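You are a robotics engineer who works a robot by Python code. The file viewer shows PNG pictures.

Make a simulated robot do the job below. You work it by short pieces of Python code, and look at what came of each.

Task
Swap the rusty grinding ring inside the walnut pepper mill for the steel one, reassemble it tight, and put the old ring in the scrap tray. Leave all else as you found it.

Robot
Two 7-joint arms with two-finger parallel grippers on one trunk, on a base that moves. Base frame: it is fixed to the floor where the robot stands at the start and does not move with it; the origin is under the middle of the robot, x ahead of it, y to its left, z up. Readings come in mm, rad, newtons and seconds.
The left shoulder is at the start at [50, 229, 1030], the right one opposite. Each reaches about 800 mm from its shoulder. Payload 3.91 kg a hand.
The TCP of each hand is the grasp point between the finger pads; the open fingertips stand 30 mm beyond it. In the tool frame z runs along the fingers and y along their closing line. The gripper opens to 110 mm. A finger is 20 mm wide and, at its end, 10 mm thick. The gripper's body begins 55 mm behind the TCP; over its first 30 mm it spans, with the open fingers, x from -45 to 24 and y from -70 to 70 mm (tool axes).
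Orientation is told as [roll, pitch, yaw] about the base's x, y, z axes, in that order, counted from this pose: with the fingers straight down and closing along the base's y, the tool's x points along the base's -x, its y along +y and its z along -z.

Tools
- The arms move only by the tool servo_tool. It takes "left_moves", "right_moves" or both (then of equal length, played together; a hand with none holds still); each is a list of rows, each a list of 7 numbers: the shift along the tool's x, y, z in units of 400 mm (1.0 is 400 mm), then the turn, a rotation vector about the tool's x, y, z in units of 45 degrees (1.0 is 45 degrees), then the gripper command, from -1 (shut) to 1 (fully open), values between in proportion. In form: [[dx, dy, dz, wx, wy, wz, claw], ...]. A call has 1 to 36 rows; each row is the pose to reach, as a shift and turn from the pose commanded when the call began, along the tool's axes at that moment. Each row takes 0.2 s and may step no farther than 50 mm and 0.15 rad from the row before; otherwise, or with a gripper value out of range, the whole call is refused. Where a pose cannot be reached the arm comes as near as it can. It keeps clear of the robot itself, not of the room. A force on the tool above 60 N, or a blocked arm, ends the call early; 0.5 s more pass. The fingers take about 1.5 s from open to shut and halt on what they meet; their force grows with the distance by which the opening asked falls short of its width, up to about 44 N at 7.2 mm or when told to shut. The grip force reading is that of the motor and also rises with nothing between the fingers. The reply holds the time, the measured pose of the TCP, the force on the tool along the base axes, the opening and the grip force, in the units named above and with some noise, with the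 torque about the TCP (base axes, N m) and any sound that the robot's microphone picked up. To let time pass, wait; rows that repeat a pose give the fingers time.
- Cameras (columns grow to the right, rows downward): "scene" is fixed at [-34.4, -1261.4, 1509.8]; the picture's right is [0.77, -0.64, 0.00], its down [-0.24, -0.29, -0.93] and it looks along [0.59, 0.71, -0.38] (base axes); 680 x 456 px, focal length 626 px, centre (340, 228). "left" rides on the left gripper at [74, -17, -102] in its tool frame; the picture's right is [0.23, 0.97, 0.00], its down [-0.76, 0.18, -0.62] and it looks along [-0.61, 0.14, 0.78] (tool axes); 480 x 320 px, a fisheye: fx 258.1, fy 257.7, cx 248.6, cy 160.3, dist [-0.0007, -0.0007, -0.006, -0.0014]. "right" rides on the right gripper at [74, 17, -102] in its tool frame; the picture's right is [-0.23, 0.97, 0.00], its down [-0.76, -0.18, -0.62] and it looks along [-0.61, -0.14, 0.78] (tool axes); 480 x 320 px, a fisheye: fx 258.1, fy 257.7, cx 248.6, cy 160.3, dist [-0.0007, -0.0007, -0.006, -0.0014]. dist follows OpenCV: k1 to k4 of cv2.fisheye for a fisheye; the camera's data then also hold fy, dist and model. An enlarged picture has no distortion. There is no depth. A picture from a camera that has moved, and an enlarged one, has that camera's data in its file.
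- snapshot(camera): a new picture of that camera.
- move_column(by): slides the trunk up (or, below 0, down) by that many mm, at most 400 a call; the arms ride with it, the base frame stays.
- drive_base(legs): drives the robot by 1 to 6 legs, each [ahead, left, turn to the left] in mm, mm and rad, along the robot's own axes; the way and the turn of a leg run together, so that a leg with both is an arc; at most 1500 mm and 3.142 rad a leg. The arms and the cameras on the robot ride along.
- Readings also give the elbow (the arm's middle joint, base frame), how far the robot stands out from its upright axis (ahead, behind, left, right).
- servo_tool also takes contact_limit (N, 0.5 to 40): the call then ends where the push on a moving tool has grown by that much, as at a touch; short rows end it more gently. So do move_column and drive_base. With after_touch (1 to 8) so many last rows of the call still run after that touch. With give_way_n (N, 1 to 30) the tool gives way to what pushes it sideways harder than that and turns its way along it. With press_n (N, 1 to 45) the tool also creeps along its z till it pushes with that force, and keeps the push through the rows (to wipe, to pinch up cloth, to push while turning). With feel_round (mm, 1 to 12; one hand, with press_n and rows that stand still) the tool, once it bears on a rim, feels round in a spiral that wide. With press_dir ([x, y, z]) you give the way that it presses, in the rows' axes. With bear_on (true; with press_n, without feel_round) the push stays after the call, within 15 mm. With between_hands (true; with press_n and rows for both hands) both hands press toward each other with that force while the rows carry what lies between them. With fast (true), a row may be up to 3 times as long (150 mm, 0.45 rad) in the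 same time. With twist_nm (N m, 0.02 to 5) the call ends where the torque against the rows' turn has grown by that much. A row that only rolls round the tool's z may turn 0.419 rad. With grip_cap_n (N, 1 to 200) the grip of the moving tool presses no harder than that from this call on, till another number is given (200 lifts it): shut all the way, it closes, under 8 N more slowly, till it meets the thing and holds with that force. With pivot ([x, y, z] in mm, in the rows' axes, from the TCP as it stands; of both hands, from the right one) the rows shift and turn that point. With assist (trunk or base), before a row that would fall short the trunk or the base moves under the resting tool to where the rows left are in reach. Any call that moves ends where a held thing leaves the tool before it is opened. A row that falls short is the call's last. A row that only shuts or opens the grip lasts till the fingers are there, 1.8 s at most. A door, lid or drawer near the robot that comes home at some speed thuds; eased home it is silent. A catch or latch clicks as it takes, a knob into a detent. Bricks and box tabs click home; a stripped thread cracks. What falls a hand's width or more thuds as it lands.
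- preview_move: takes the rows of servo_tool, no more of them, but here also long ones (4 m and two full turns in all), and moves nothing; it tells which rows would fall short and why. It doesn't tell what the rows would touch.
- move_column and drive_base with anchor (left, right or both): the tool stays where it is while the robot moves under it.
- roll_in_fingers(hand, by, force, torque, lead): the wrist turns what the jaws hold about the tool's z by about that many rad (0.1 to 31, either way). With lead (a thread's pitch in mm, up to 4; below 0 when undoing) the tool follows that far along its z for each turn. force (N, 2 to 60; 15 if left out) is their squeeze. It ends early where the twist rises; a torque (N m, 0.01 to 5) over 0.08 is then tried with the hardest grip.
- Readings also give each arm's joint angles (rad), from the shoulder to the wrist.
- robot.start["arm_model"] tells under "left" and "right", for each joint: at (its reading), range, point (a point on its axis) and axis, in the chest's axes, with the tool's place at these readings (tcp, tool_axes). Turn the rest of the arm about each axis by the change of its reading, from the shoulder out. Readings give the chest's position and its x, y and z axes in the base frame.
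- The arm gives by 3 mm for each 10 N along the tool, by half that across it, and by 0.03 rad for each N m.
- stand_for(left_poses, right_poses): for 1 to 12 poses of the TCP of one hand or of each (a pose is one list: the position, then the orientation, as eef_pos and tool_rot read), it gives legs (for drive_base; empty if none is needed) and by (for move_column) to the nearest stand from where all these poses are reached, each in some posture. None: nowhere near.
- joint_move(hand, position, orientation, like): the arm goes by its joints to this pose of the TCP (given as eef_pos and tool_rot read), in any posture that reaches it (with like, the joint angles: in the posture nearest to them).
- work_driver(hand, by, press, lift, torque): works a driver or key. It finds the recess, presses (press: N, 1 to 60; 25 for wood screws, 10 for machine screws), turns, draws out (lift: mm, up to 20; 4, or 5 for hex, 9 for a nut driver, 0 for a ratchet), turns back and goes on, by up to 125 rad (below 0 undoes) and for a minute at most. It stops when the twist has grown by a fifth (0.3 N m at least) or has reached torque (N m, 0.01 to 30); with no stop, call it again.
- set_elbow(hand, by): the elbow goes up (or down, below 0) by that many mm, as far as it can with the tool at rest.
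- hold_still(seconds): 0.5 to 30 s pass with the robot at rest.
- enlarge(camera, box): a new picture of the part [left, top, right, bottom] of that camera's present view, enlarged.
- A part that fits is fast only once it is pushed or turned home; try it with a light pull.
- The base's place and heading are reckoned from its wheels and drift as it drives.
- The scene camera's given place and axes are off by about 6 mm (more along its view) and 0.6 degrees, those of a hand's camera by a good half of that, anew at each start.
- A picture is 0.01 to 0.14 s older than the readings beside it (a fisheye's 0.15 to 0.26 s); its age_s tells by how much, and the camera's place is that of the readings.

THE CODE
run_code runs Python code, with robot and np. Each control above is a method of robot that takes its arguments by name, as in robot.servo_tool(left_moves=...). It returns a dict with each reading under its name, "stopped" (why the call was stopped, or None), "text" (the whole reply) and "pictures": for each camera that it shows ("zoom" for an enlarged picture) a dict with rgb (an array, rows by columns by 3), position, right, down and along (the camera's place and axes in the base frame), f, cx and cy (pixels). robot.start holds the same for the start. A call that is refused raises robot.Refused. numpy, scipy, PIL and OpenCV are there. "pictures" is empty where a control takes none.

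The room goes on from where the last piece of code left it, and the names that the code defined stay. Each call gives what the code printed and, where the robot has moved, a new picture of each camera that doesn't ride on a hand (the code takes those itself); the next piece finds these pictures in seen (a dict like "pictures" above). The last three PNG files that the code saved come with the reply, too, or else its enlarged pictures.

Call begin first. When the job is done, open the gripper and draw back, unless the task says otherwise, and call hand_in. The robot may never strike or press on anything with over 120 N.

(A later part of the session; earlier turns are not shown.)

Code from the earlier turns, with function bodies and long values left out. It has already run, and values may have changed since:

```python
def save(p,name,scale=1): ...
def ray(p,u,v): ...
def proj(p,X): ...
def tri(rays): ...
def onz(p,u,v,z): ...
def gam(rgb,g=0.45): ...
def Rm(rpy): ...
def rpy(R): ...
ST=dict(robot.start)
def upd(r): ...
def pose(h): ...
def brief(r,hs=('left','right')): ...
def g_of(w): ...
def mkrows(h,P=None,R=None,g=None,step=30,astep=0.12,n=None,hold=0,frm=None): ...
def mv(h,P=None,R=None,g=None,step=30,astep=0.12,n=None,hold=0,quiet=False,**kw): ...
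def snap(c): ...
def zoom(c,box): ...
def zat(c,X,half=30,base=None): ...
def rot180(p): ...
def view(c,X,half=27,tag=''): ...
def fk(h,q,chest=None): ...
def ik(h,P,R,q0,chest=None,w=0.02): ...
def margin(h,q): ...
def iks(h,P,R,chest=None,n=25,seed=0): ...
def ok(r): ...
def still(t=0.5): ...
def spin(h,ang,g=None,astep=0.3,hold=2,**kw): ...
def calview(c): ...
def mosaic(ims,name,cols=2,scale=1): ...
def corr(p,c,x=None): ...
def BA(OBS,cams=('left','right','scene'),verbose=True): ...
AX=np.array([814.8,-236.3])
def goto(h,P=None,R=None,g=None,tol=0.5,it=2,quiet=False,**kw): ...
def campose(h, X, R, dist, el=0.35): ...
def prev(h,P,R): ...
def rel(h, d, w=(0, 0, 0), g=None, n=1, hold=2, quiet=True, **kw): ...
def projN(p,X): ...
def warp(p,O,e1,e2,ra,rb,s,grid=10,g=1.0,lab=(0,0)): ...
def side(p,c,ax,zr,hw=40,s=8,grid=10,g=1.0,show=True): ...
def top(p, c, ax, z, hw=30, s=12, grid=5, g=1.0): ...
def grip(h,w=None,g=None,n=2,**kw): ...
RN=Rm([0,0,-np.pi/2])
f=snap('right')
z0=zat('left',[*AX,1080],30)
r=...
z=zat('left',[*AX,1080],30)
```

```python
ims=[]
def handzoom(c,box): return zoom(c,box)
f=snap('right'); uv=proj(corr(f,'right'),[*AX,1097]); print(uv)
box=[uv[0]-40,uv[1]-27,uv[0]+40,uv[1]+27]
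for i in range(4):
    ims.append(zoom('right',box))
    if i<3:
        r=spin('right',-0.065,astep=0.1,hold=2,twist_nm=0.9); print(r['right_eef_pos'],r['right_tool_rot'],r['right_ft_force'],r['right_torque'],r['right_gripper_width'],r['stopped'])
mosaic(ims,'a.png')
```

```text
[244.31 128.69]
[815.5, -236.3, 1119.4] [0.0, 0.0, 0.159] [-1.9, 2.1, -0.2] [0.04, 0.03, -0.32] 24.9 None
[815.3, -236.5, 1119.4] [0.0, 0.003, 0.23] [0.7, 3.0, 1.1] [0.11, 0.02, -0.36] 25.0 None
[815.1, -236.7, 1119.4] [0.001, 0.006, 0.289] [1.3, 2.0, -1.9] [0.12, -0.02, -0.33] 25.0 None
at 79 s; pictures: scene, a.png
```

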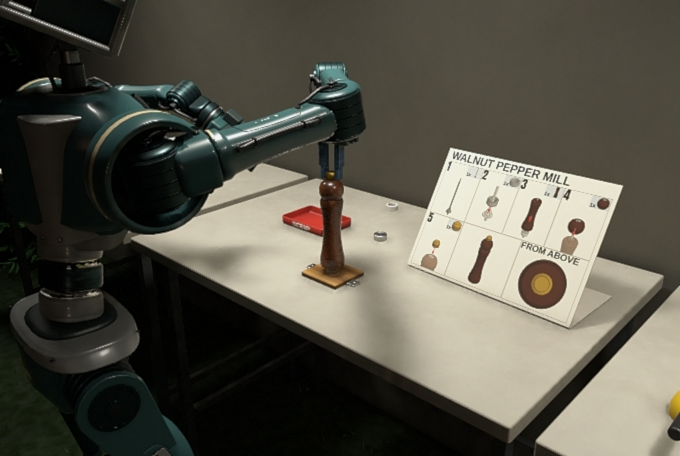

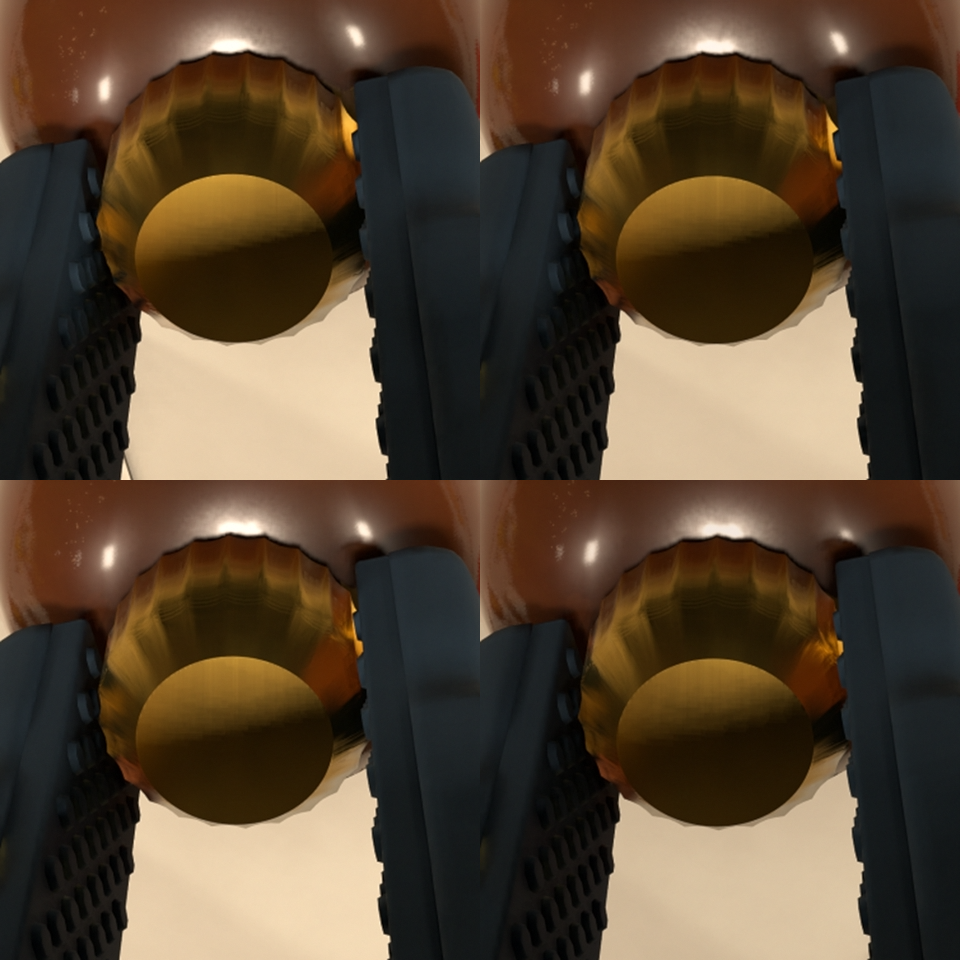

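```python
ims=[]
for i in range(8):
    r=spin('right',0.065,astep=0.1,hold=3,twist_nm=0.9); print(r['right_eef_pos'],r['right_tool_rot'],r['right_ft_force'],r['right_torque'],r['right_gripper_width'],r['stopped'])
    if i in (0,1,2,5,6,7): ims.append(zoom('right',box))
mosaic(ims,'a.png',3,0.8)
```

```text
[815.1, -236.4, 1119.4] [0.001, 0.003, 0.235] [0.5, 0.9, -0.7] [0.02, 0.0, -0.2] 25.0 None
[815.1, -236.3, 1119.4] [0.0, -0.001, 0.177] [0.1, 0.1, 0.4] [0.02, 0.01, 0.01] 25.0 None
[815.1, -237.4, 1121.6] [0.0, -0.001, 0.111] [0.4, 0.1, 0.0] [0.04, -0.08, -0.01] 25.0 None
[815.5, -236.9, 1121.6] [-0.003, 0.0, 0.042] [0.6, 0.6, -0.4] [0.1, -0.11, 0.01] 25.0 None
[814.9, -237.6, 1121.6] [0.002, -0.002, -0.019] [1.3, -0.4, 0.0] [0.05, -0.02, 0.17] 25.0 None
[814.7, -237.7, 1121.6] [0.0, 0.002, -0.08] [1.7, 1.6, 0.2] [0.04, 0.01, 0.18] 25.0 None
[814.1, -236.6, 1118.8] [-0.002, -0.006, -0.142] [1.6, 0.8, -0.3] [0.09, 0.04, 0.23] 25.0 None
[813.9, -236.5, 1118.8] [-0.003, -0.003, -0.202] [-1.4, 0.1, -2.3] [0.02, 0.01, 0.25] 24.9 None
at 87 s; pictures: scene, a.png
```

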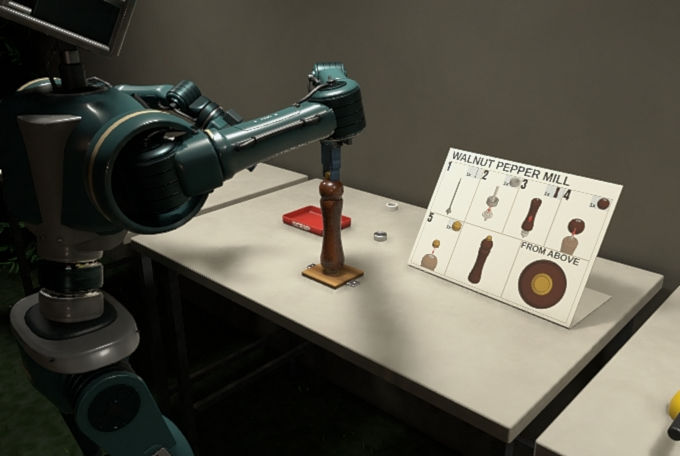

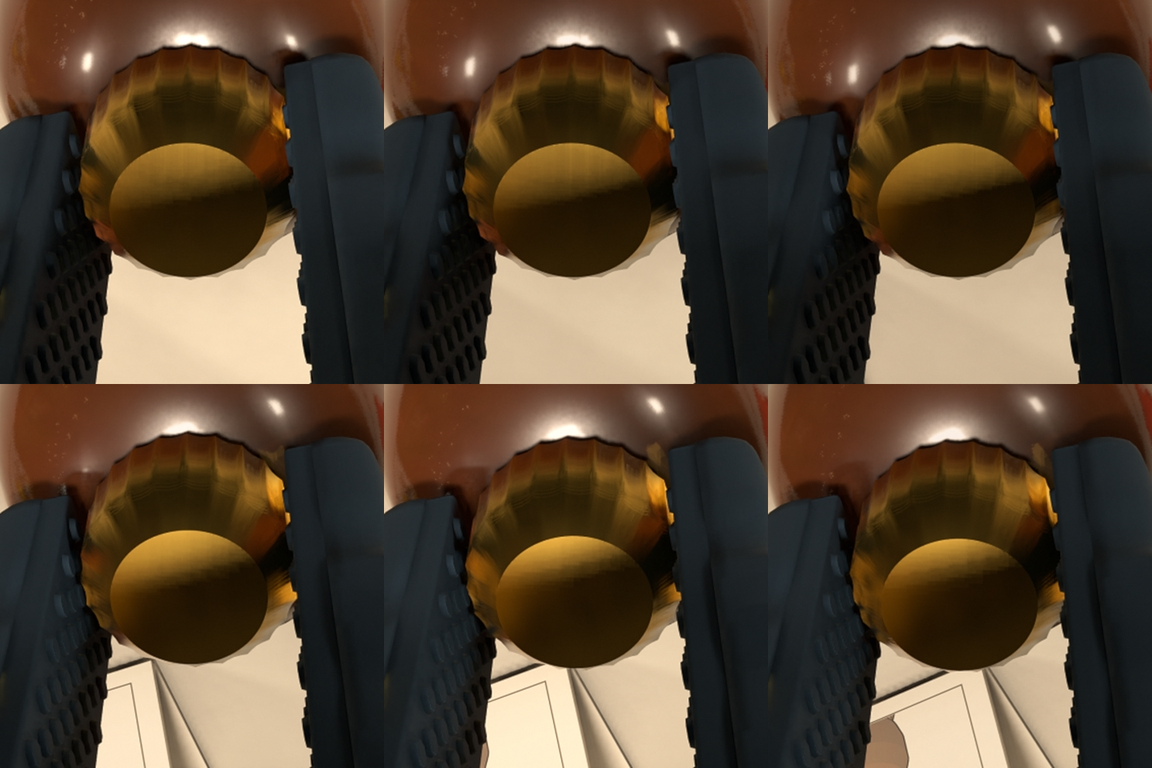

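```python
strips=[]
for i in range(8):
    r=spin('right',0.05,astep=0.1,hold=3,twist_nm=0.9); print(r['right_eef_pos'],r['right_tool_rot'],r['right_ft_force'],r['right_torque'],r['right_gripper_width'],r['stopped'])
    strips.append(zoom('right',box)['rgb'][35:135,100:380])
mosaic(strips,'a.png',1,1.3)
```

```text
[815.0, -236.3, 1120.0] [0.0, -0.002, -0.254] [-1.5, 0.4, -2.9] [0.08, 0.02, 0.26] 24.6 None
[815.2, -236.4, 1120.0] [0.0, -0.002, -0.307] [0.8, 0.3, -3.2] [0.06, -0.02, 0.22] 24.6 None
[815.0, -236.5, 1120.0] [0.0, -0.001, -0.355] [-0.3, 0.4, -3.2] [0.0, 0.01, 0.3] 24.7 None
[815.1, -236.5, 1120.0] [0.001, -0.001, -0.407] [-0.2, -0.1, -2.2] [-0.01, 0.0, 0.28] 24.7 None
[815.1, -236.5, 1120.1] [-0.001, -0.001, -0.454] [-1.0, 0.9, -3.3] [-0.02, 0.01, 0.34] 24.7 None
[815.1, -236.6, 1120.1] [-0.002, -0.001, -0.505] [1.8, -1.5, -2.3] [-0.04, -0.01, 0.33] 25.0 None
[815.0, -236.6, 1120.1] [0.0, -0.002, -0.555] [0.1, -1.0, 0.5] [-0.03, -0.02, 0.32] 24.7 None
[814.9, -236.6, 1120.1] [-0.001, -0.002, -0.605] [-0.5, 0.7, -0.2] [-0.01, -0.01, 0.3] 24.8 None
at 94 s; pictures: scene, a.png
```

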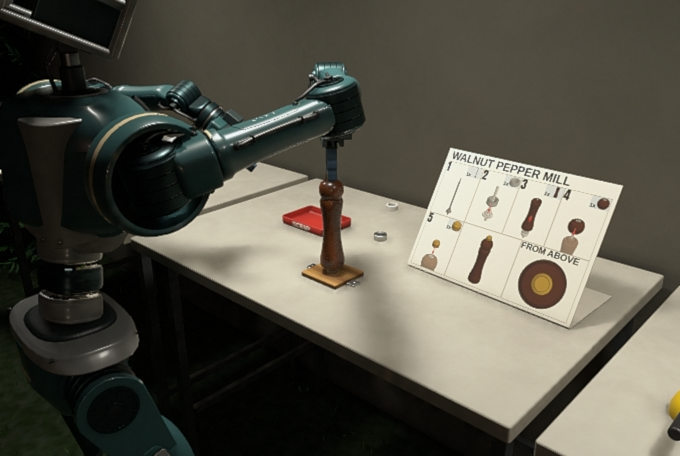

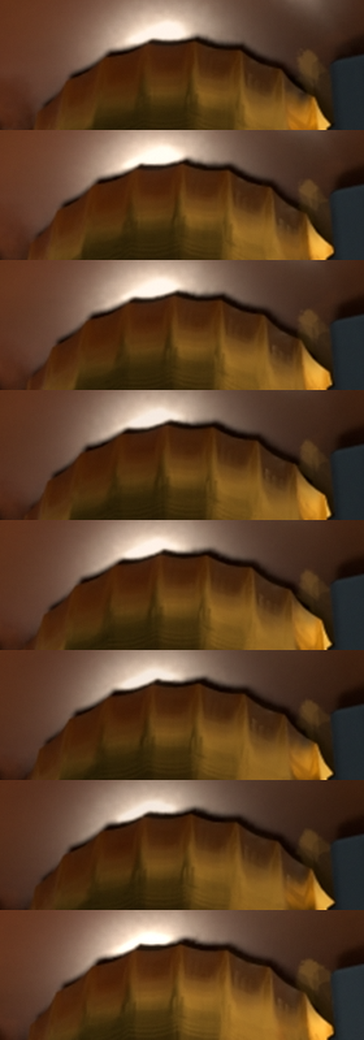

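```python
def line(r,h='right'): print(r[h+'_eef_pos'],r[h+'_tool_rot'],r[h+'_ft_force'],r[h+'_torque'],r[h+'_gripper_width'],r[h+'_grasp_force'],r['stopped'])
r=spin('right',-0.2,astep=0.1); line(r)
r=grip('right',30); line(r)
r=spin('right',1.2); line(r)
r=rel('right',[0,0,-5],n=10,hold=0,contact_limit=2.5); line(r)
r=still(); line(r)
z=zat('left',[*AX,1095],27); save(side(z,'left',AX,(1070,1140),40,10,5),'a.png')
```

```text
[814.9, -236.6, 1120.1] [0.001, -0.003, -0.419] [0.2, -0.1, 0.1] [-0.01, 0.0, 0.03] 24.8 43.9 None
[814.9, -236.6, 1120.1] [0.001, -0.003, -0.419] [0.4, -0.4, -0.2] [-0.07, -0.01, -0.02] 30.0 0.1 None
[815.7, -237.7, 1121.1] [-0.002, -0.001, -1.614] [-0.5, 0.0, -1.1] [0.02, -0.03, 0.02] 30.0 0.1 None
t 99.9 stopped: stopped in row 10 (right hand): the force on the tool changed by as much as was asked; the commanded pose now lies on the row's line, as far along as the tool got
  right pos [813.7, -236.1, 1117.8] rot [-0.002, -0.001, -1.614] F [-0.2, -0.6, -0.1] T [0.03, 0.01, 0.0] w 30.0 gf 0.0
  > right joints allow a turn about the tool's z of: [3.665, -2.443]
  > stopped in row 10 (right hand): the force on the tool changed by as much as was asked; the commanded pose now lies on the row's line, as far along as the tool got
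[813.7, -236.1, 1117.8] [-0.002, -0.001, -1.614] [-0.2, -0.6, -0.1] [0.03, 0.01, 0.0] 30.0 0.0 stopped in row 10 (right hand): the force on the tool changed by as much as was asked; the commanded pose now lies on the row's line, as far along as the tool got
[813.8, -236.1, 1117.9] [-0.002, -0.001, -1.614] [-0.7, 0.6, 0.4] [-0.01, -0.02, 0.0] 30.0 0.0 None
left picture right = [-0.72 -0.69  0.  ] cam [ 604.1  -18.3 1150.2]
at 100 s; pictures: scene, a.png
```

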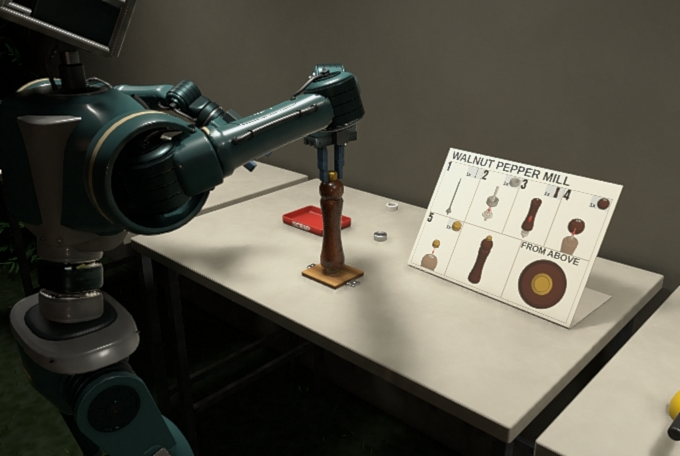

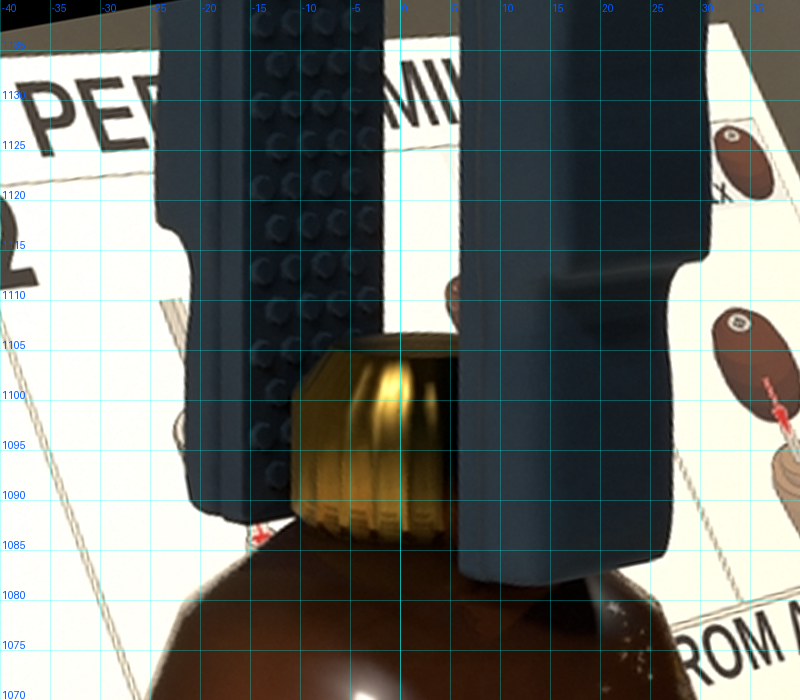

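```python
r=rel('right',[0.7,0,0.5]); line(r)
r=grip('right',g=-1,n=3); line(r)
strips=[]
for i in range(8):
    r=spin('right',-0.1,astep=0.1,hold=2,twist_nm=1.2); line(r)
    strips.append(zoom('right',box)['rgb'][35:155,100:380])
mosaic(strips,'a.png',1,1.1)
```

```text
[815.3, -236.2, 1116.6] [-0.002, -0.001, -1.614] [-0.9, 0.7, 1.0] [0.0, 0.04, 0.05] 30.0 0.1 None
[814.8, -237.1, 1118.2] [-0.002, 0.0, -1.614] [-1.1, 0.8, 2.2] [0.0, 0.04, 0.02] 24.7 43.8 None
[814.6, -237.2, 1118.2] [0.0, 0.002, -1.517] [-1.6, 0.6, 2.4] [0.06, 0.03, -0.16] 24.7 43.6 None
[814.6, -237.4, 1118.2] [-0.003, 0.0, -1.426] [-1.8, 1.4, 2.5] [-0.01, -0.04, -0.33] 24.7 43.9 None
[812.9, -235.9, 1118.2] [-0.001, 0.002, -1.331] [-1.7, 1.0, 2.6] [0.03, -0.05, -0.33] 24.8 44.4 None
[813.4, -236.1, 1118.1] [-0.003, -0.005, -1.226] [-2.3, 0.1, 3.3] [0.02, 0.04, -0.23] 24.8 44.3 None
[815.9, -237.4, 1118.8] [-0.006, -0.006, -1.125] [-1.5, -2.0, 3.0] [-0.03, 0.05, -0.26] 24.8 43.8 None
[816.3, -237.4, 1118.8] [-0.005, -0.006, -1.026] [-1.9, 0.5, 3.2] [0.04, 0.01, -0.27] 24.6 44.4 None
[815.7, -237.3, 1118.8] [-0.003, -0.003, -0.924] [-1.5, 0.7, 3.1] [0.01, 0.04, -0.3] 24.6 44.1 None
[815.7, -237.7, 1118.7] [-0.003, -0.001, -0.824] [-2.3, 0.3, 3.9] [0.02, 0.01, -0.34] 24.6 43.9 None
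at 108 s; pictures: scene, a.png
```

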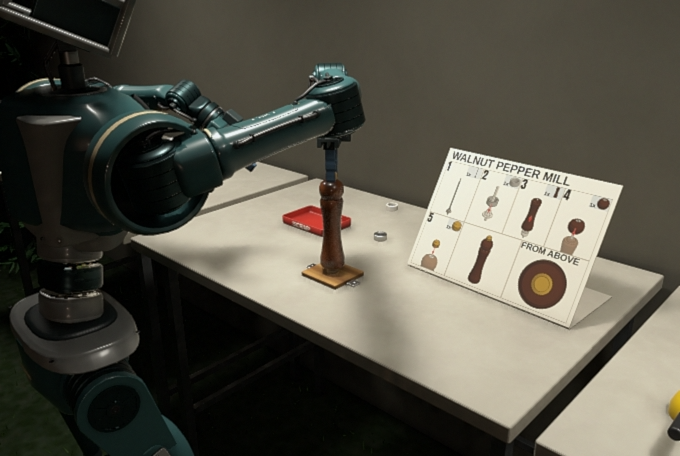

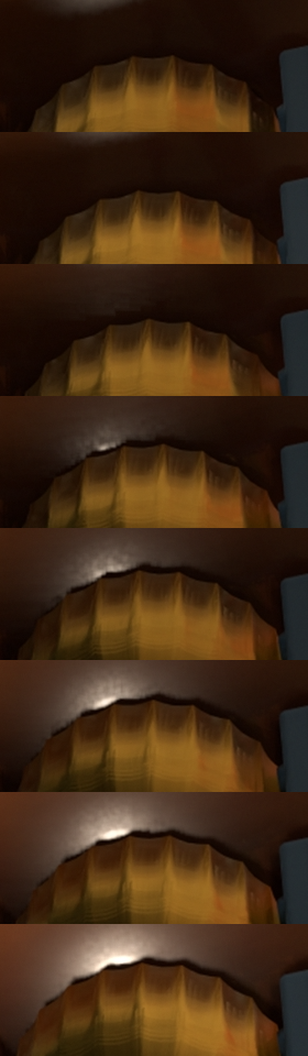

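```python
r=spin('right',0.4,astep=0.1,hold=1); line(r)
r=spin('right',-1.2,astep=0.41,hold=3); line(r); print(r['text'])
strips=[]
for i in range(3):
    r=spin('right',-0.08,astep=0.1,hold=2,twist_nm=1.2); line(r)
    strips.append(zoom('right',box)['rgb'][35:155,100:380])
mosaic(strips,'a.png',1,1.1)
```

```text
[815.7, -237.6, 1118.1] [-0.005, 0.0, -1.198] [-2.4, -0.5, 2.8] [0.01, 0.06, 0.33] 24.8 44.0 None
[815.4, -236.8, 1118.3] [0.0, -0.003, -0.017] [1.0, 2.0, 3.2] [0.04, -0.03, -0.31] 24.7 44.2 None
time: 110.5
left_eef_pos: [696.8, -105.3, 1144.1]
left_tool_rot: [0.005, -0.9, -0.902]
left_ft_force: [0.3, 0.3, 0.0]
left_mean force: [-0.14, -0.06, -0.16]
left_torque: [0.03, 0.0, -0.02]
left_gripper_width: 110.2
left_grasp_force: 0.1
left_joint angles: [1.489, 1.042, -1.384, 2.332, -1.918, 0.862, -2.63]
left_elbow: [497.2, 291.5, 1226.2]
right_eef_pos: [815.4, -236.8, 1118.3]
right_tool_rot: [0.0, -0.003, -0.017]
right_ft_force: [1.0, 2.0, 3.2]
right_mean force: [1.25, 1.18, 2.99]
right_torque: [0.04, -0.03, -0.31]
right_gripper_width: 24.7
right_grasp_force: 44.2
right_joint angles: [1.775, 0.232, -1.672, 1.215, -1.368, 1.588, -2.143]
right_elbow: [631.8, -475.4, 1293.6]
right joints allow a turn about the tool's z of: [5.411, -0.873]
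trunk travel left (down, up): [-459.0, 44.0]
robot x, y, heading: [280.6, -195.8, 0.007]
stands out: [582.0, 295.0, 548.0, 346.0]
chest position: [280.6, -197.2, 1238.9]
chest axes: [[1.0, 0.0086, 0.0001], [-0.0086, 1.0, -0.0003], [-0.0001, 0.0003, 1.0]]
[815.2, -236.7, 1118.3] [0.0, -0.004, 0.059] [2.3, 1.5, 1.9] [0.03, -0.03, -0.31] 24.6 43.6 None
[816.3, -235.5, 1118.7] [-0.003, -0.002, 0.141] [1.0, 2.3, 2.0] [0.04, 0.02, -0.31] 24.8 43.6 None
[815.8, -235.5, 1118.7] [0.001, -0.003, 0.215] [1.0, 1.9, 2.8] [0.04, 0.0, -0.38] 24.9 44.0 None
at 113 s; pictures: scene, a.png
```

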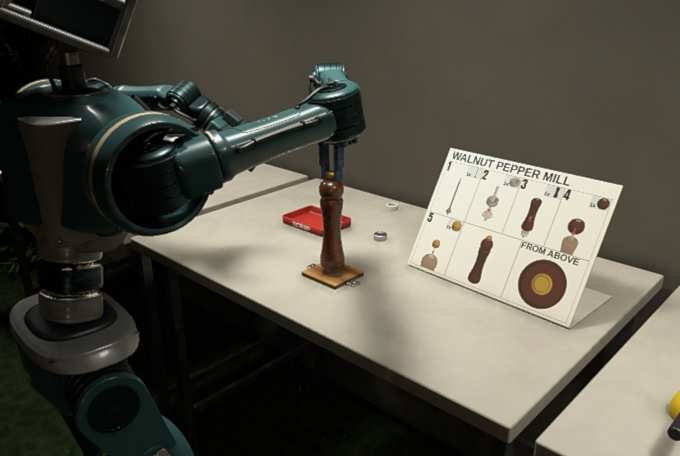

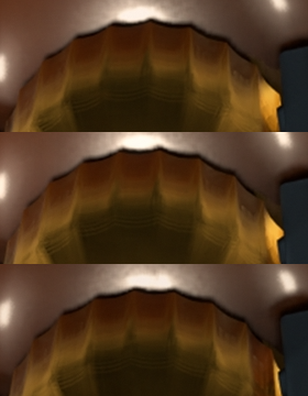

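```python
r=spin('right',0.17,astep=0.1); line(r)
r=grip('right',44); line(r)
r=rel('right',[0,0,70],n=4); line(r)
for yaw in (-1.2,-0.9,-0.6,-0.3):
    R=Rm([0,-np.pi/2,yaw])
    q,e,a=ik('left',np.r_[AX,1099.5],R,np.array(ST['left_joint angles'])); print(yaw,q,round(e,1),round(margin('left',q),2),fk('left',q)[2][3])
    for q in iks('left',np.r_[AX,1099.5],R,n=10)[:3]: print('    ',q,round(margin('left',q),2),fk('left',q)[2][3])
```

```text
[815.8, -237.1, 1118.2] [0.0, -0.007, 0.058] [-0.2, 1.1, 3.3] [0.04, -0.09, 0.02] 24.9 43.9 None
[814.7, -237.0, 1117.3] [-0.004, 0.0, 0.057] [0.1, 0.2, 1.4] [-0.01, -0.02, -0.03] 43.7 0.0 None
[815.9, -237.5, 1188.1] [-0.005, -0.001, 0.054] [0.0, 0.8, 0.2] [0.0, -0.01, 0.01] 43.7 0.0 None
-1.2 [ 1.33  0.58 -1.69  1.62 -2.29 -0.26 -2.65] 0.0 0.35 [ 589.69  187.04 1172.95]
     [ 1.5   0.55 -1.91  1.62  1.21  0.39  0.26] 0.65 [ 600.96  179.12 1211.75]
     [ 0.56  0.2  -0.52  1.62  1.52 -0.74 -0.9 ] 0.6 [506.16  85.13 989.52]
     [ 1.3   0.58 -1.64  1.62 -2.4  -0.24 -2.57] 0.43 [ 587.29  187.63 1165.29]
-0.9 [ 0.73  0.44 -0.96  1.8  -2.67  0.29 -2.77] 0.0 0.19 [ 527.54  151.99 1032.59]
     [ 0.75  0.46 -0.99  1.8   0.43 -0.28  0.44] 0.72 [ 530.12  154.93 1036.87]
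     [ 0.32 -0.13 -0.28  1.8   0.88 -0.82 -0.73] 0.27 [444.04 -13.66 954.07]
     [ 0.71  0.43 -0.94  1.8  -2.63  0.3  -2.83] 0.17 [ 525.04  149.03 1028.53]
-0.6 [ 0.43  0.14 -0.62  1.87 -2.86  0.55 -3.  ] 6.1 0.0 [470.88  65.83 964.77]
     [ 0.64  0.33 -0.96  1.88 -0.24 -0.61  0.9 ] 0.63 [ 515.98  119.37 1006.96]
     [ 0.51  0.23 -0.8   1.88 -0.11 -0.58  0.6 ] 0.63 [489.31  88.9  979.15]
     [ 0.16 -0.4  -0.25  1.88 -2.73  0.71  2.47] 0.0 [393.01 -93.16 961.92]
-0.3 [ 0.4   0.1  -0.55  1.87 -2.86  0.61 -3.  ] 24.1 0.0 [465.56  54.6  960.93]
     [ 0.39  0.   -0.76  1.86 -0.58 -0.78  0.72] 0.4 [459.65  20.09 957.44]
     [ 0.43  0.04 -0.8   1.86  2.56  0.81 -2.35] 0.31 [470.17  31.97 962.32]
     [ 1.08  0.34 -1.51  1.86  2.68  1.19 -1.61] 0.18 [ 592.48  117.78 1098.99]
at 116 s; pictures: scene
```

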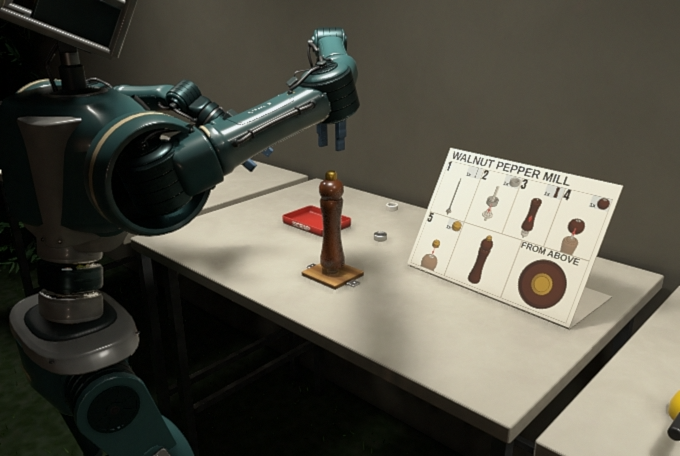

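```python
r=goto('left',[720,60,1180],Rm([0,-0.9,-0.5]),it=0)
P=np.array([760,40,1150.]); o=[0,-np.pi/2+1e-3,-0.3]; R=Rm(o)
q,e,a=ik('left',P,R,np.array([0.7,0.6,-1.0,2.2,-0.2,-0.6,0.8])); print(q,e,a,fk('left',q)[2][3],ST['left_joint angles'])
q0=np.array(ST['left_joint angles'])
for t in np.linspace(0,1,8): print(fk('left',q0+(q-q0)*t)[0])
```

```text
t 117.5 stopped: None
  left pos [720.8, 62.7, 1179.7] rot [-0.003, -0.902, -0.502] F [-0.3, -0.7, 0.4] T [0.06, 0.0, -0.01] w 110.2 gf 0.0
  > left joints allow a turn about the tool's z of: [0.175, -5.585]
[ 0.18  1.12 -0.38  2.35 -0.15 -0.58  1.22] 0.042076487397295075 0.00011555184967220845 [ 370.43  307.9  1102.54] [1.506, 1.463, -1.265, 2.295, -1.747, 0.908, -2.719]
[ 721.3    61.34 1181.99]
[ 704.64   -2.16 1183.55]
[ 691.46  -45.9  1200.59]
[ 690.1   -65.73 1223.65]
[ 703.24  -61.64 1239.74]
[ 726.54  -37.69 1236.49]
[ 749.74   -0.99 1206.47]
[ 760.03   39.97 1150.  ]
at 118 s; pictures: scene
```

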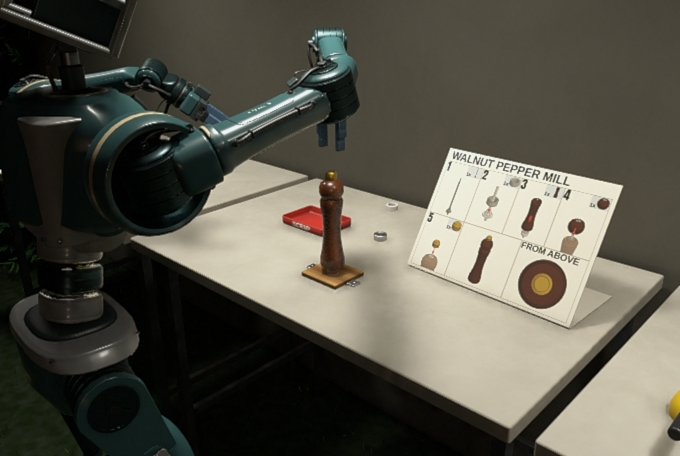

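```python
grip('left',46)
r=upd(robot.joint_move(hand='left',position=[float(x) for x in P],orientation=o,like=[float(x) for x in q])); brief(r,('left',)); print(r['left_joint angles'])
def Rh(yaw,pitch=-np.pi/2): return Rm([0,pitch,yaw])
def dirv(yaw): return np.array([np.cos(yaw),np.sin(yaw),0])
YL=-0.65
P=np.r_[AX,1101]-100*dirv(YL); print(P); prev('left',P,Rh(YL))
```

```text
t 124.1 stopped: None
  left pos [760.8, 39.9, 1150.5] rot [-0.716, -1.565, 0.415] F [0.5, -0.4, -0.5] T [0.0, 0.01, 0.02] w 45.8 gf 0.0
[0.368, 1.244, -0.62, 2.347, -0.295, -0.618, 1.478]
[ 735.19 -175.78 1101.  ]
every row is in reach
at 124 s; pictures: scene
```

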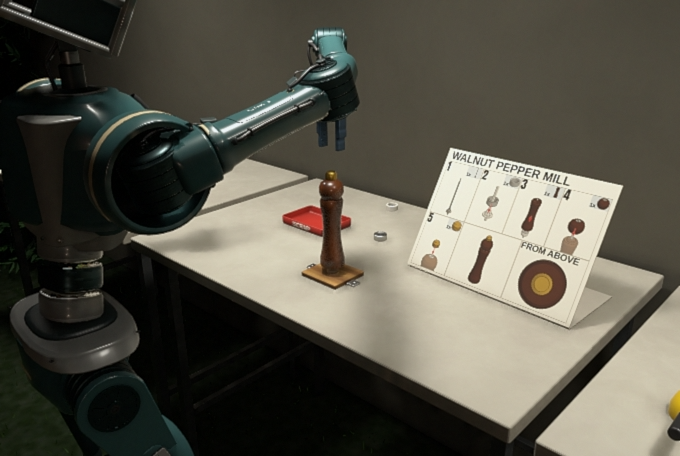

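```python
r=goto('left',P,Rh(YL),it=1); print(ST['left_joint angles'],ST['left_elbow'])
r=goto('left',np.r_[AX,1101]-55*dirv(YL),Rh(YL),it=1,step=15)
still()
f=snap('left'); save(rot180(f),'a.png',2); f2=snap('right'); save(f2,'b.png',2)
```

```text
t 127.0 stopped: None
  left pos [736.4, -175.7, 1099.4] rot [-2.126, -1.568, 1.477] F [-0.2, 0.2, 0.0] T [0.03, -0.01, 0.01] w 45.8 gf 0.0
  > left joints allow a turn about the tool's z of: [5.411, -2.793]
[0.564, 0.66, -1.025, 2.224, -0.319, -0.634, 1.094] [472.2, 209.7, 1028.1]
t 128.9 stopped: None
  left pos [771.5, -203.1, 1101.6] rot [0.72, -1.561, -1.37] F [-0.2, 0.1, 1.1] T [0.0, -0.02, -0.02] w 45.8 gf 0.1
  > left joints allow a turn about the tool's z of: [5.585, -2.443]
at 129 s; pictures: scene, a.png, b.png
```

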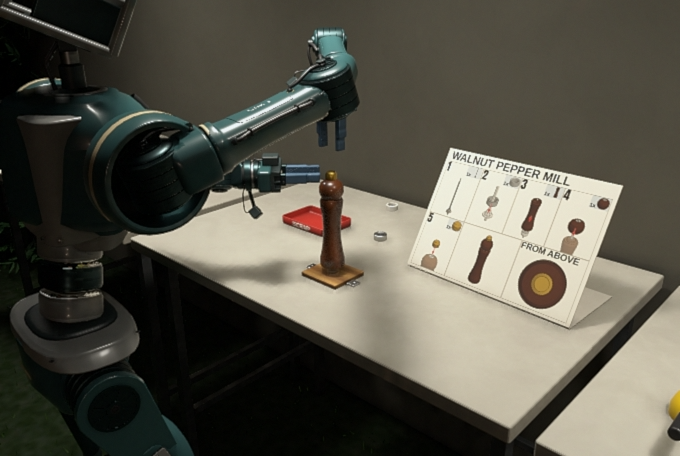

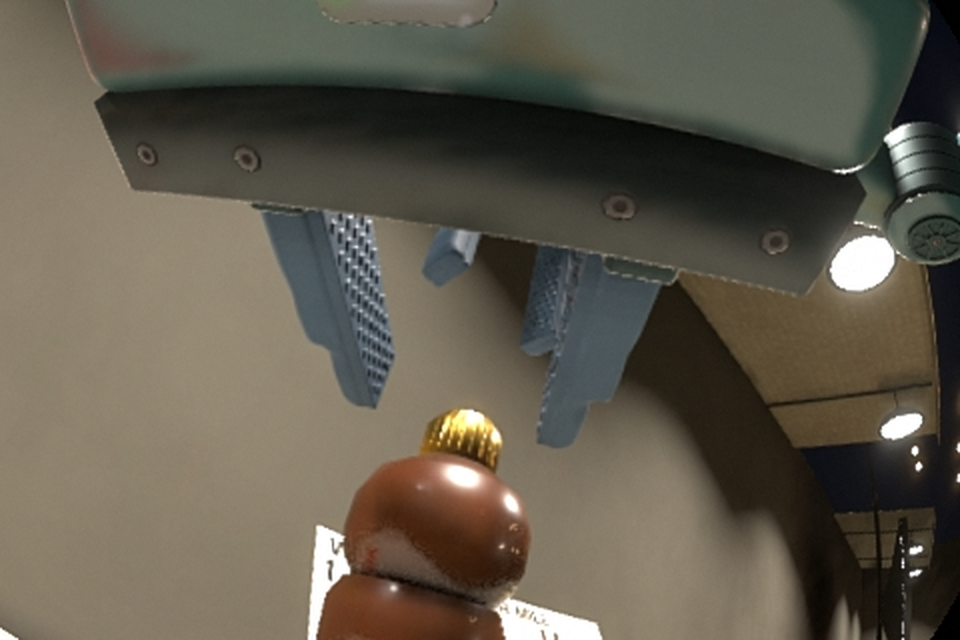

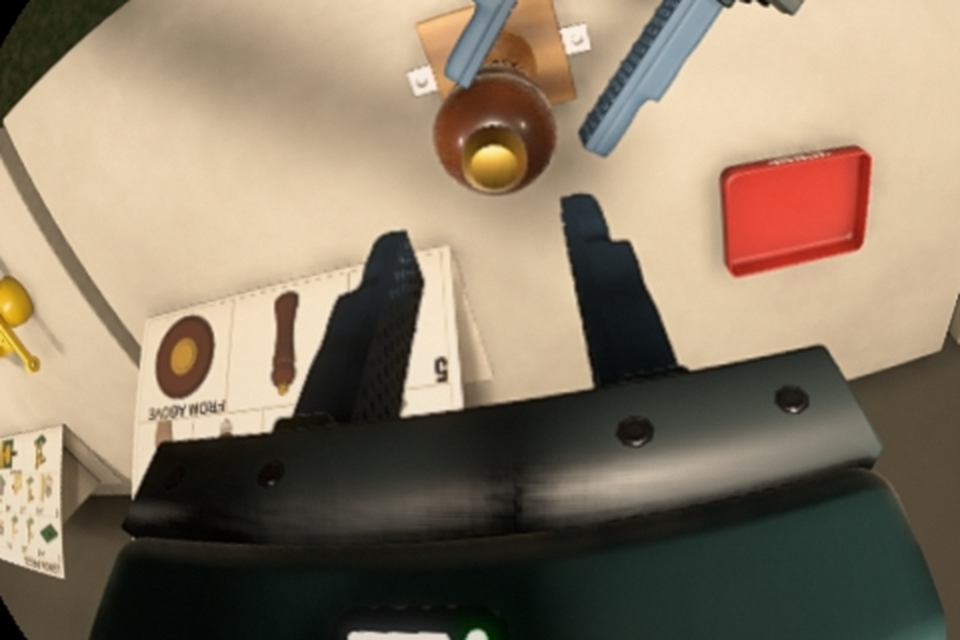

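```python
r=mv('left',np.r_[AX,1101],Rh(YL),step=5,hold=2,contact_limit=4)
still()
z=zat('right',[*AX,1105],40); a=top(z,'right',AX,1106,45,8,5)
zs=zoom('scene',[331-57,140,331+57,216]); b=side(zs,'scene',AX,(1050,1140),60,8,5)
save(a,'a.png'); save(b,'b.png')
```

```text
t 132.2 stopped: None
  left pos [815.5, -235.3, 1101.9] rot [1.132, -1.57, -1.781] F [1.6, 0.6, -0.4] T [-0.02, 0.01, 0.0] w 45.8 gf 0.0
  > left joints allow a turn about the tool's z of: [5.585, -2.269]
scene picture right = [ 0.77 -0.64  0.  ] cam [  -34.4 -1261.4  1509.8]
at 133 s; pictures: scene, a.png, b.png
```

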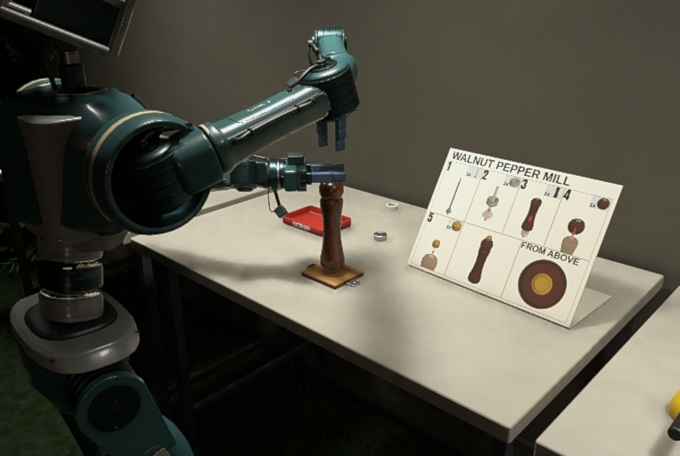

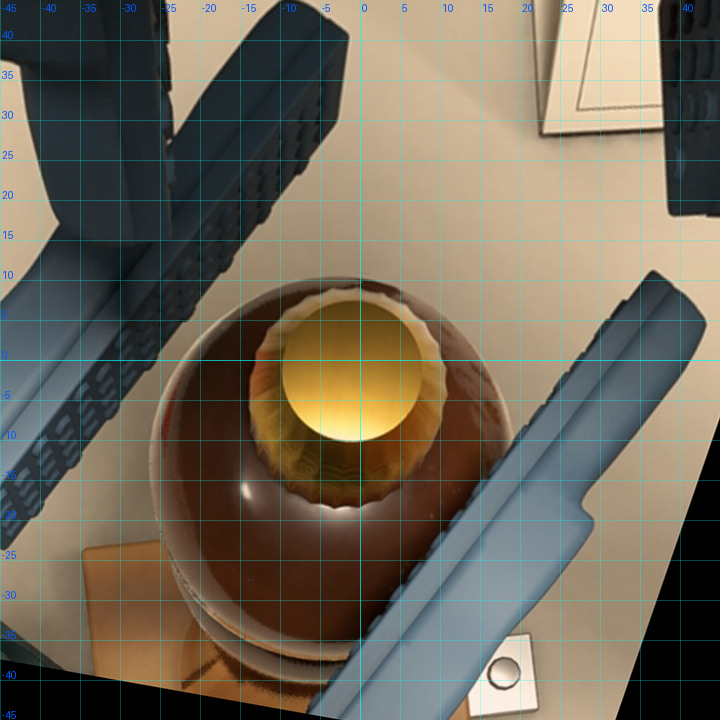

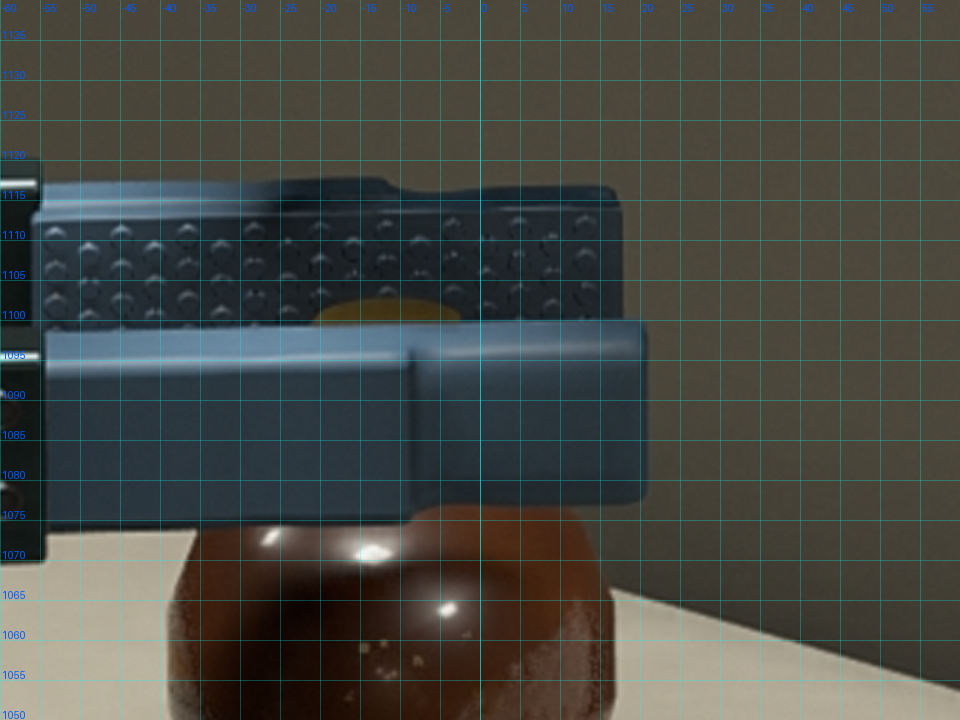

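```python
r=rel('left',[0,0,-2]); line(r,'left')
r=grip('left',g=-1,n=3); line(r,'left')
strips=[]
for i in range(7):
    r=rel('left',[0,0,0],[0,0,0.06],n=2,twist_nm=1.2); line(r,'left')
    z=zat('right',[*AX,1100],27); strips.append(top(z,'right',AX,1106,24,6,0))
mosaic(strips,'a.png',4,1)
```

```text
[815.9, -235.0, 1100.3] [0.694, -1.568, -1.345] [0.2, 0.7, 0.5] [0.01, 0.02, -0.01] 45.8 0.0 None
[815.7, -235.2, 1100.4] [-0.242, -1.57, -0.407] [-0.9, -0.7, 0.6] [-0.03, 0.05, -0.01] 24.9 44.3 None
[815.3, -235.3, 1098.8] [0.824, -1.566, -1.417] [0.3, -0.3, 0.0] [0.07, -0.04, -0.05] 24.9 43.8 None
[815.3, -235.4, 1098.8] [2.589, -1.565, -3.129] [-1.2, -1.2, 0.7] [0.03, 0.03, -0.2] 24.9 44.3 None
[814.9, -235.4, 1098.7] [-1.706, -1.57, 1.226] [-1.6, -1.3, -0.3] [0.08, -0.04, -0.29] 24.9 44.1 None
[815.4, -236.3, 1099.3] [-2.605, -1.568, 2.183] [-1.4, -0.7, 1.1] [0.05, 0.0, -0.29] 24.9 43.9 None
[815.3, -236.4, 1099.2] [3.058, -1.566, 2.864] [-1.2, -1.5, 3.1] [0.01, 0.04, -0.28] 24.9 43.7 None
[815.2, -236.5, 1099.1] [2.936, -1.562, 3.048] [0.2, -0.5, 4.2] [0.05, 0.0, -0.31] 24.9 43.8 None
[815.2, -236.4, 1099.0] [1.073, -1.565, -1.316] [-1.1, 0.1, 0.7] [-0.03, 0.02, -0.34] 24.8 44.1 None
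at 141 s; pictures: scene, a.png
```

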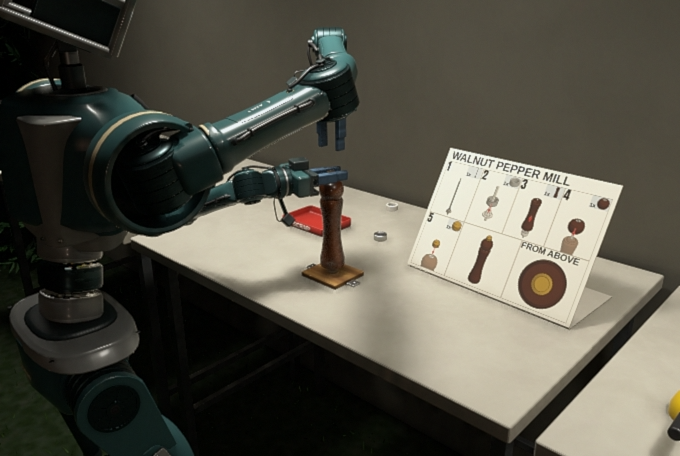

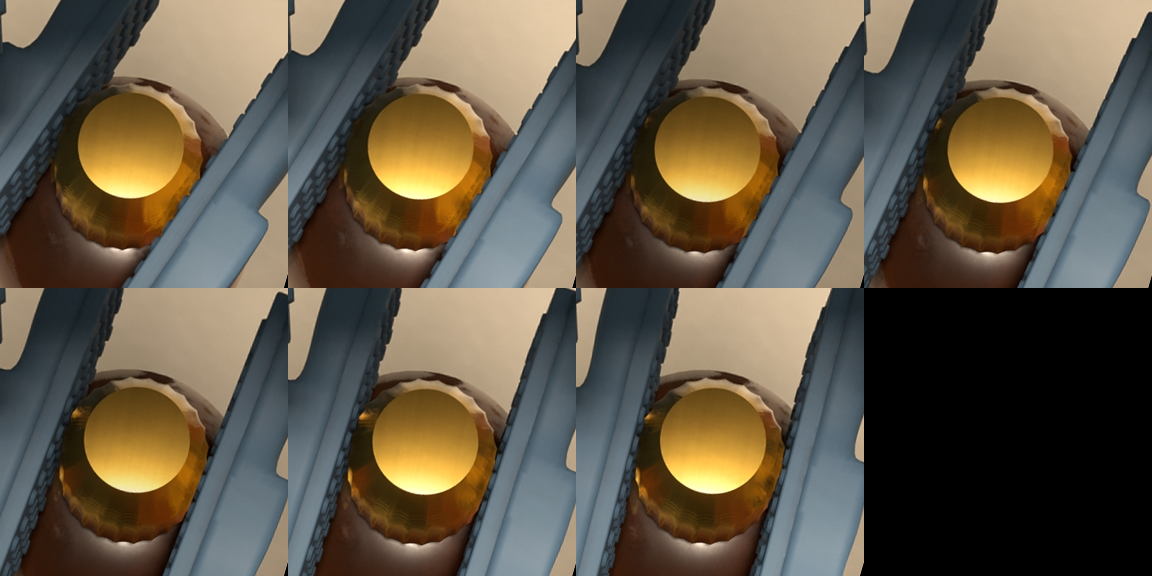

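```python
r=rel('left',[0,0,0],[0,0,-0.1],n=2); line(r,'left')
r=grip('left',46); line(r,'left')
YL=-0.75
r=goto('left',np.r_[AX,1100],Rh(YL),it=1,astep=0.08)
PS=YL-np.pi/2
cur=ST['right_tool_rot'][2]
r=spin('right',cur-PS); line(r)
r=grip('right',36)
r=goto('right',[*AX,1160],Rm([0,0,PS]),it=1)
prev('right',[*AX,1119],Rm([0,0,PS]))
z=zat('right',[*AX,1105],45); save(z,'a.png',1.5)
```

```text
[815.6, -236.6, 1099.1] [1.919, -1.569, -2.252] [-1.7, 0.6, 0.1] [-0.01, 0.03, -0.05] 24.8 44.1 None
[815.7, -236.5, 1098.8] [1.907, -1.568, -2.237] [-0.1, 0.5, 0.0] [-0.02, 0.02, -0.04] 45.7 0.0 None
t 145.2 stopped: None
  left pos [815.6, -235.6, 1100.6] rot [0.081, -1.564, -0.822] F [-0.4, -0.2, -0.1] T [0.03, -0.01, 0.03] w 45.7 gf 0.1
  > left joints allow a turn about the tool's z of: [5.76, -2.618]
[815.1, -236.7, 1186.5] [0.002, -0.004, -2.321] [-0.2, -0.6, -0.8] [-0.02, -0.01, 0.04] 43.7 0.1 None
t 149.8 stopped: None
  right pos [813.4, -235.1, 1159.1] rot [0.001, 0.006, -2.32] F [0.1, -0.5, 0.0] T [0.0, 0.04, 0.01] w 35.8 gf 0.2
  > right joints allow a turn about the tool's z of: [3.142, -3.142]
every row is in reach
at 150 s; pictures: scene, a.png
```

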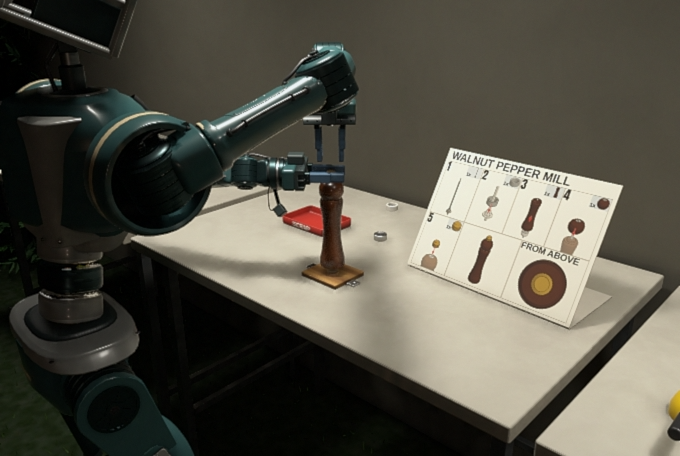

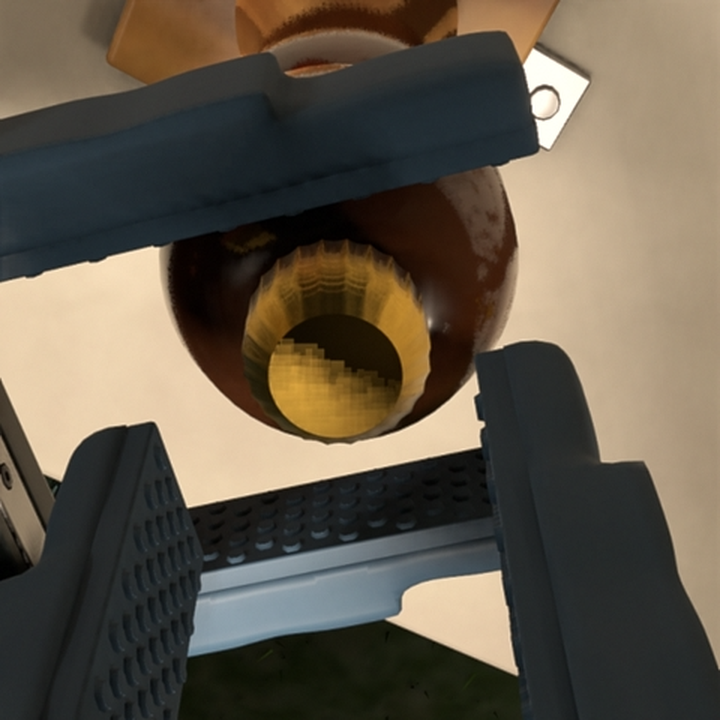

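```python
r=mv('right',[*AX,1120],Rm([0,0,PS]),step=4,hold=2,contact_limit=3)
still(); line(ST); line(ST,'left')
z=zat('right',[*AX,1105],45); save(z,'a.png',1.5)
zs=zoom('scene',[331-57,130,331+57,206]); save(zs,'b.png',1.3)
```

```text
t 152.4 stopped: None
  right pos [813.4, -236.6, 1120.3] rot [0.003, -0.003, -2.32] F [0.5, -0.4, 0.7] T [-0.02, 0.0, -0.01] w 35.8 gf 0.0
  > right joints allow a turn about the tool's z of: [3.142, -3.142]
[813.4, -236.6, 1120.4] [0.003, -0.003, -2.32] [0.3, -0.4, -0.7] [-0.03, 0.0, 0.0] 35.8 0.1 None
[815.6, -235.6, 1100.8] [0.086, -1.564, -0.828] [-0.7, -0.7, -0.8] [0.01, -0.05, 0.0] 45.7 0.1 None
at 153 s; pictures: scene, a.png, b.png
```

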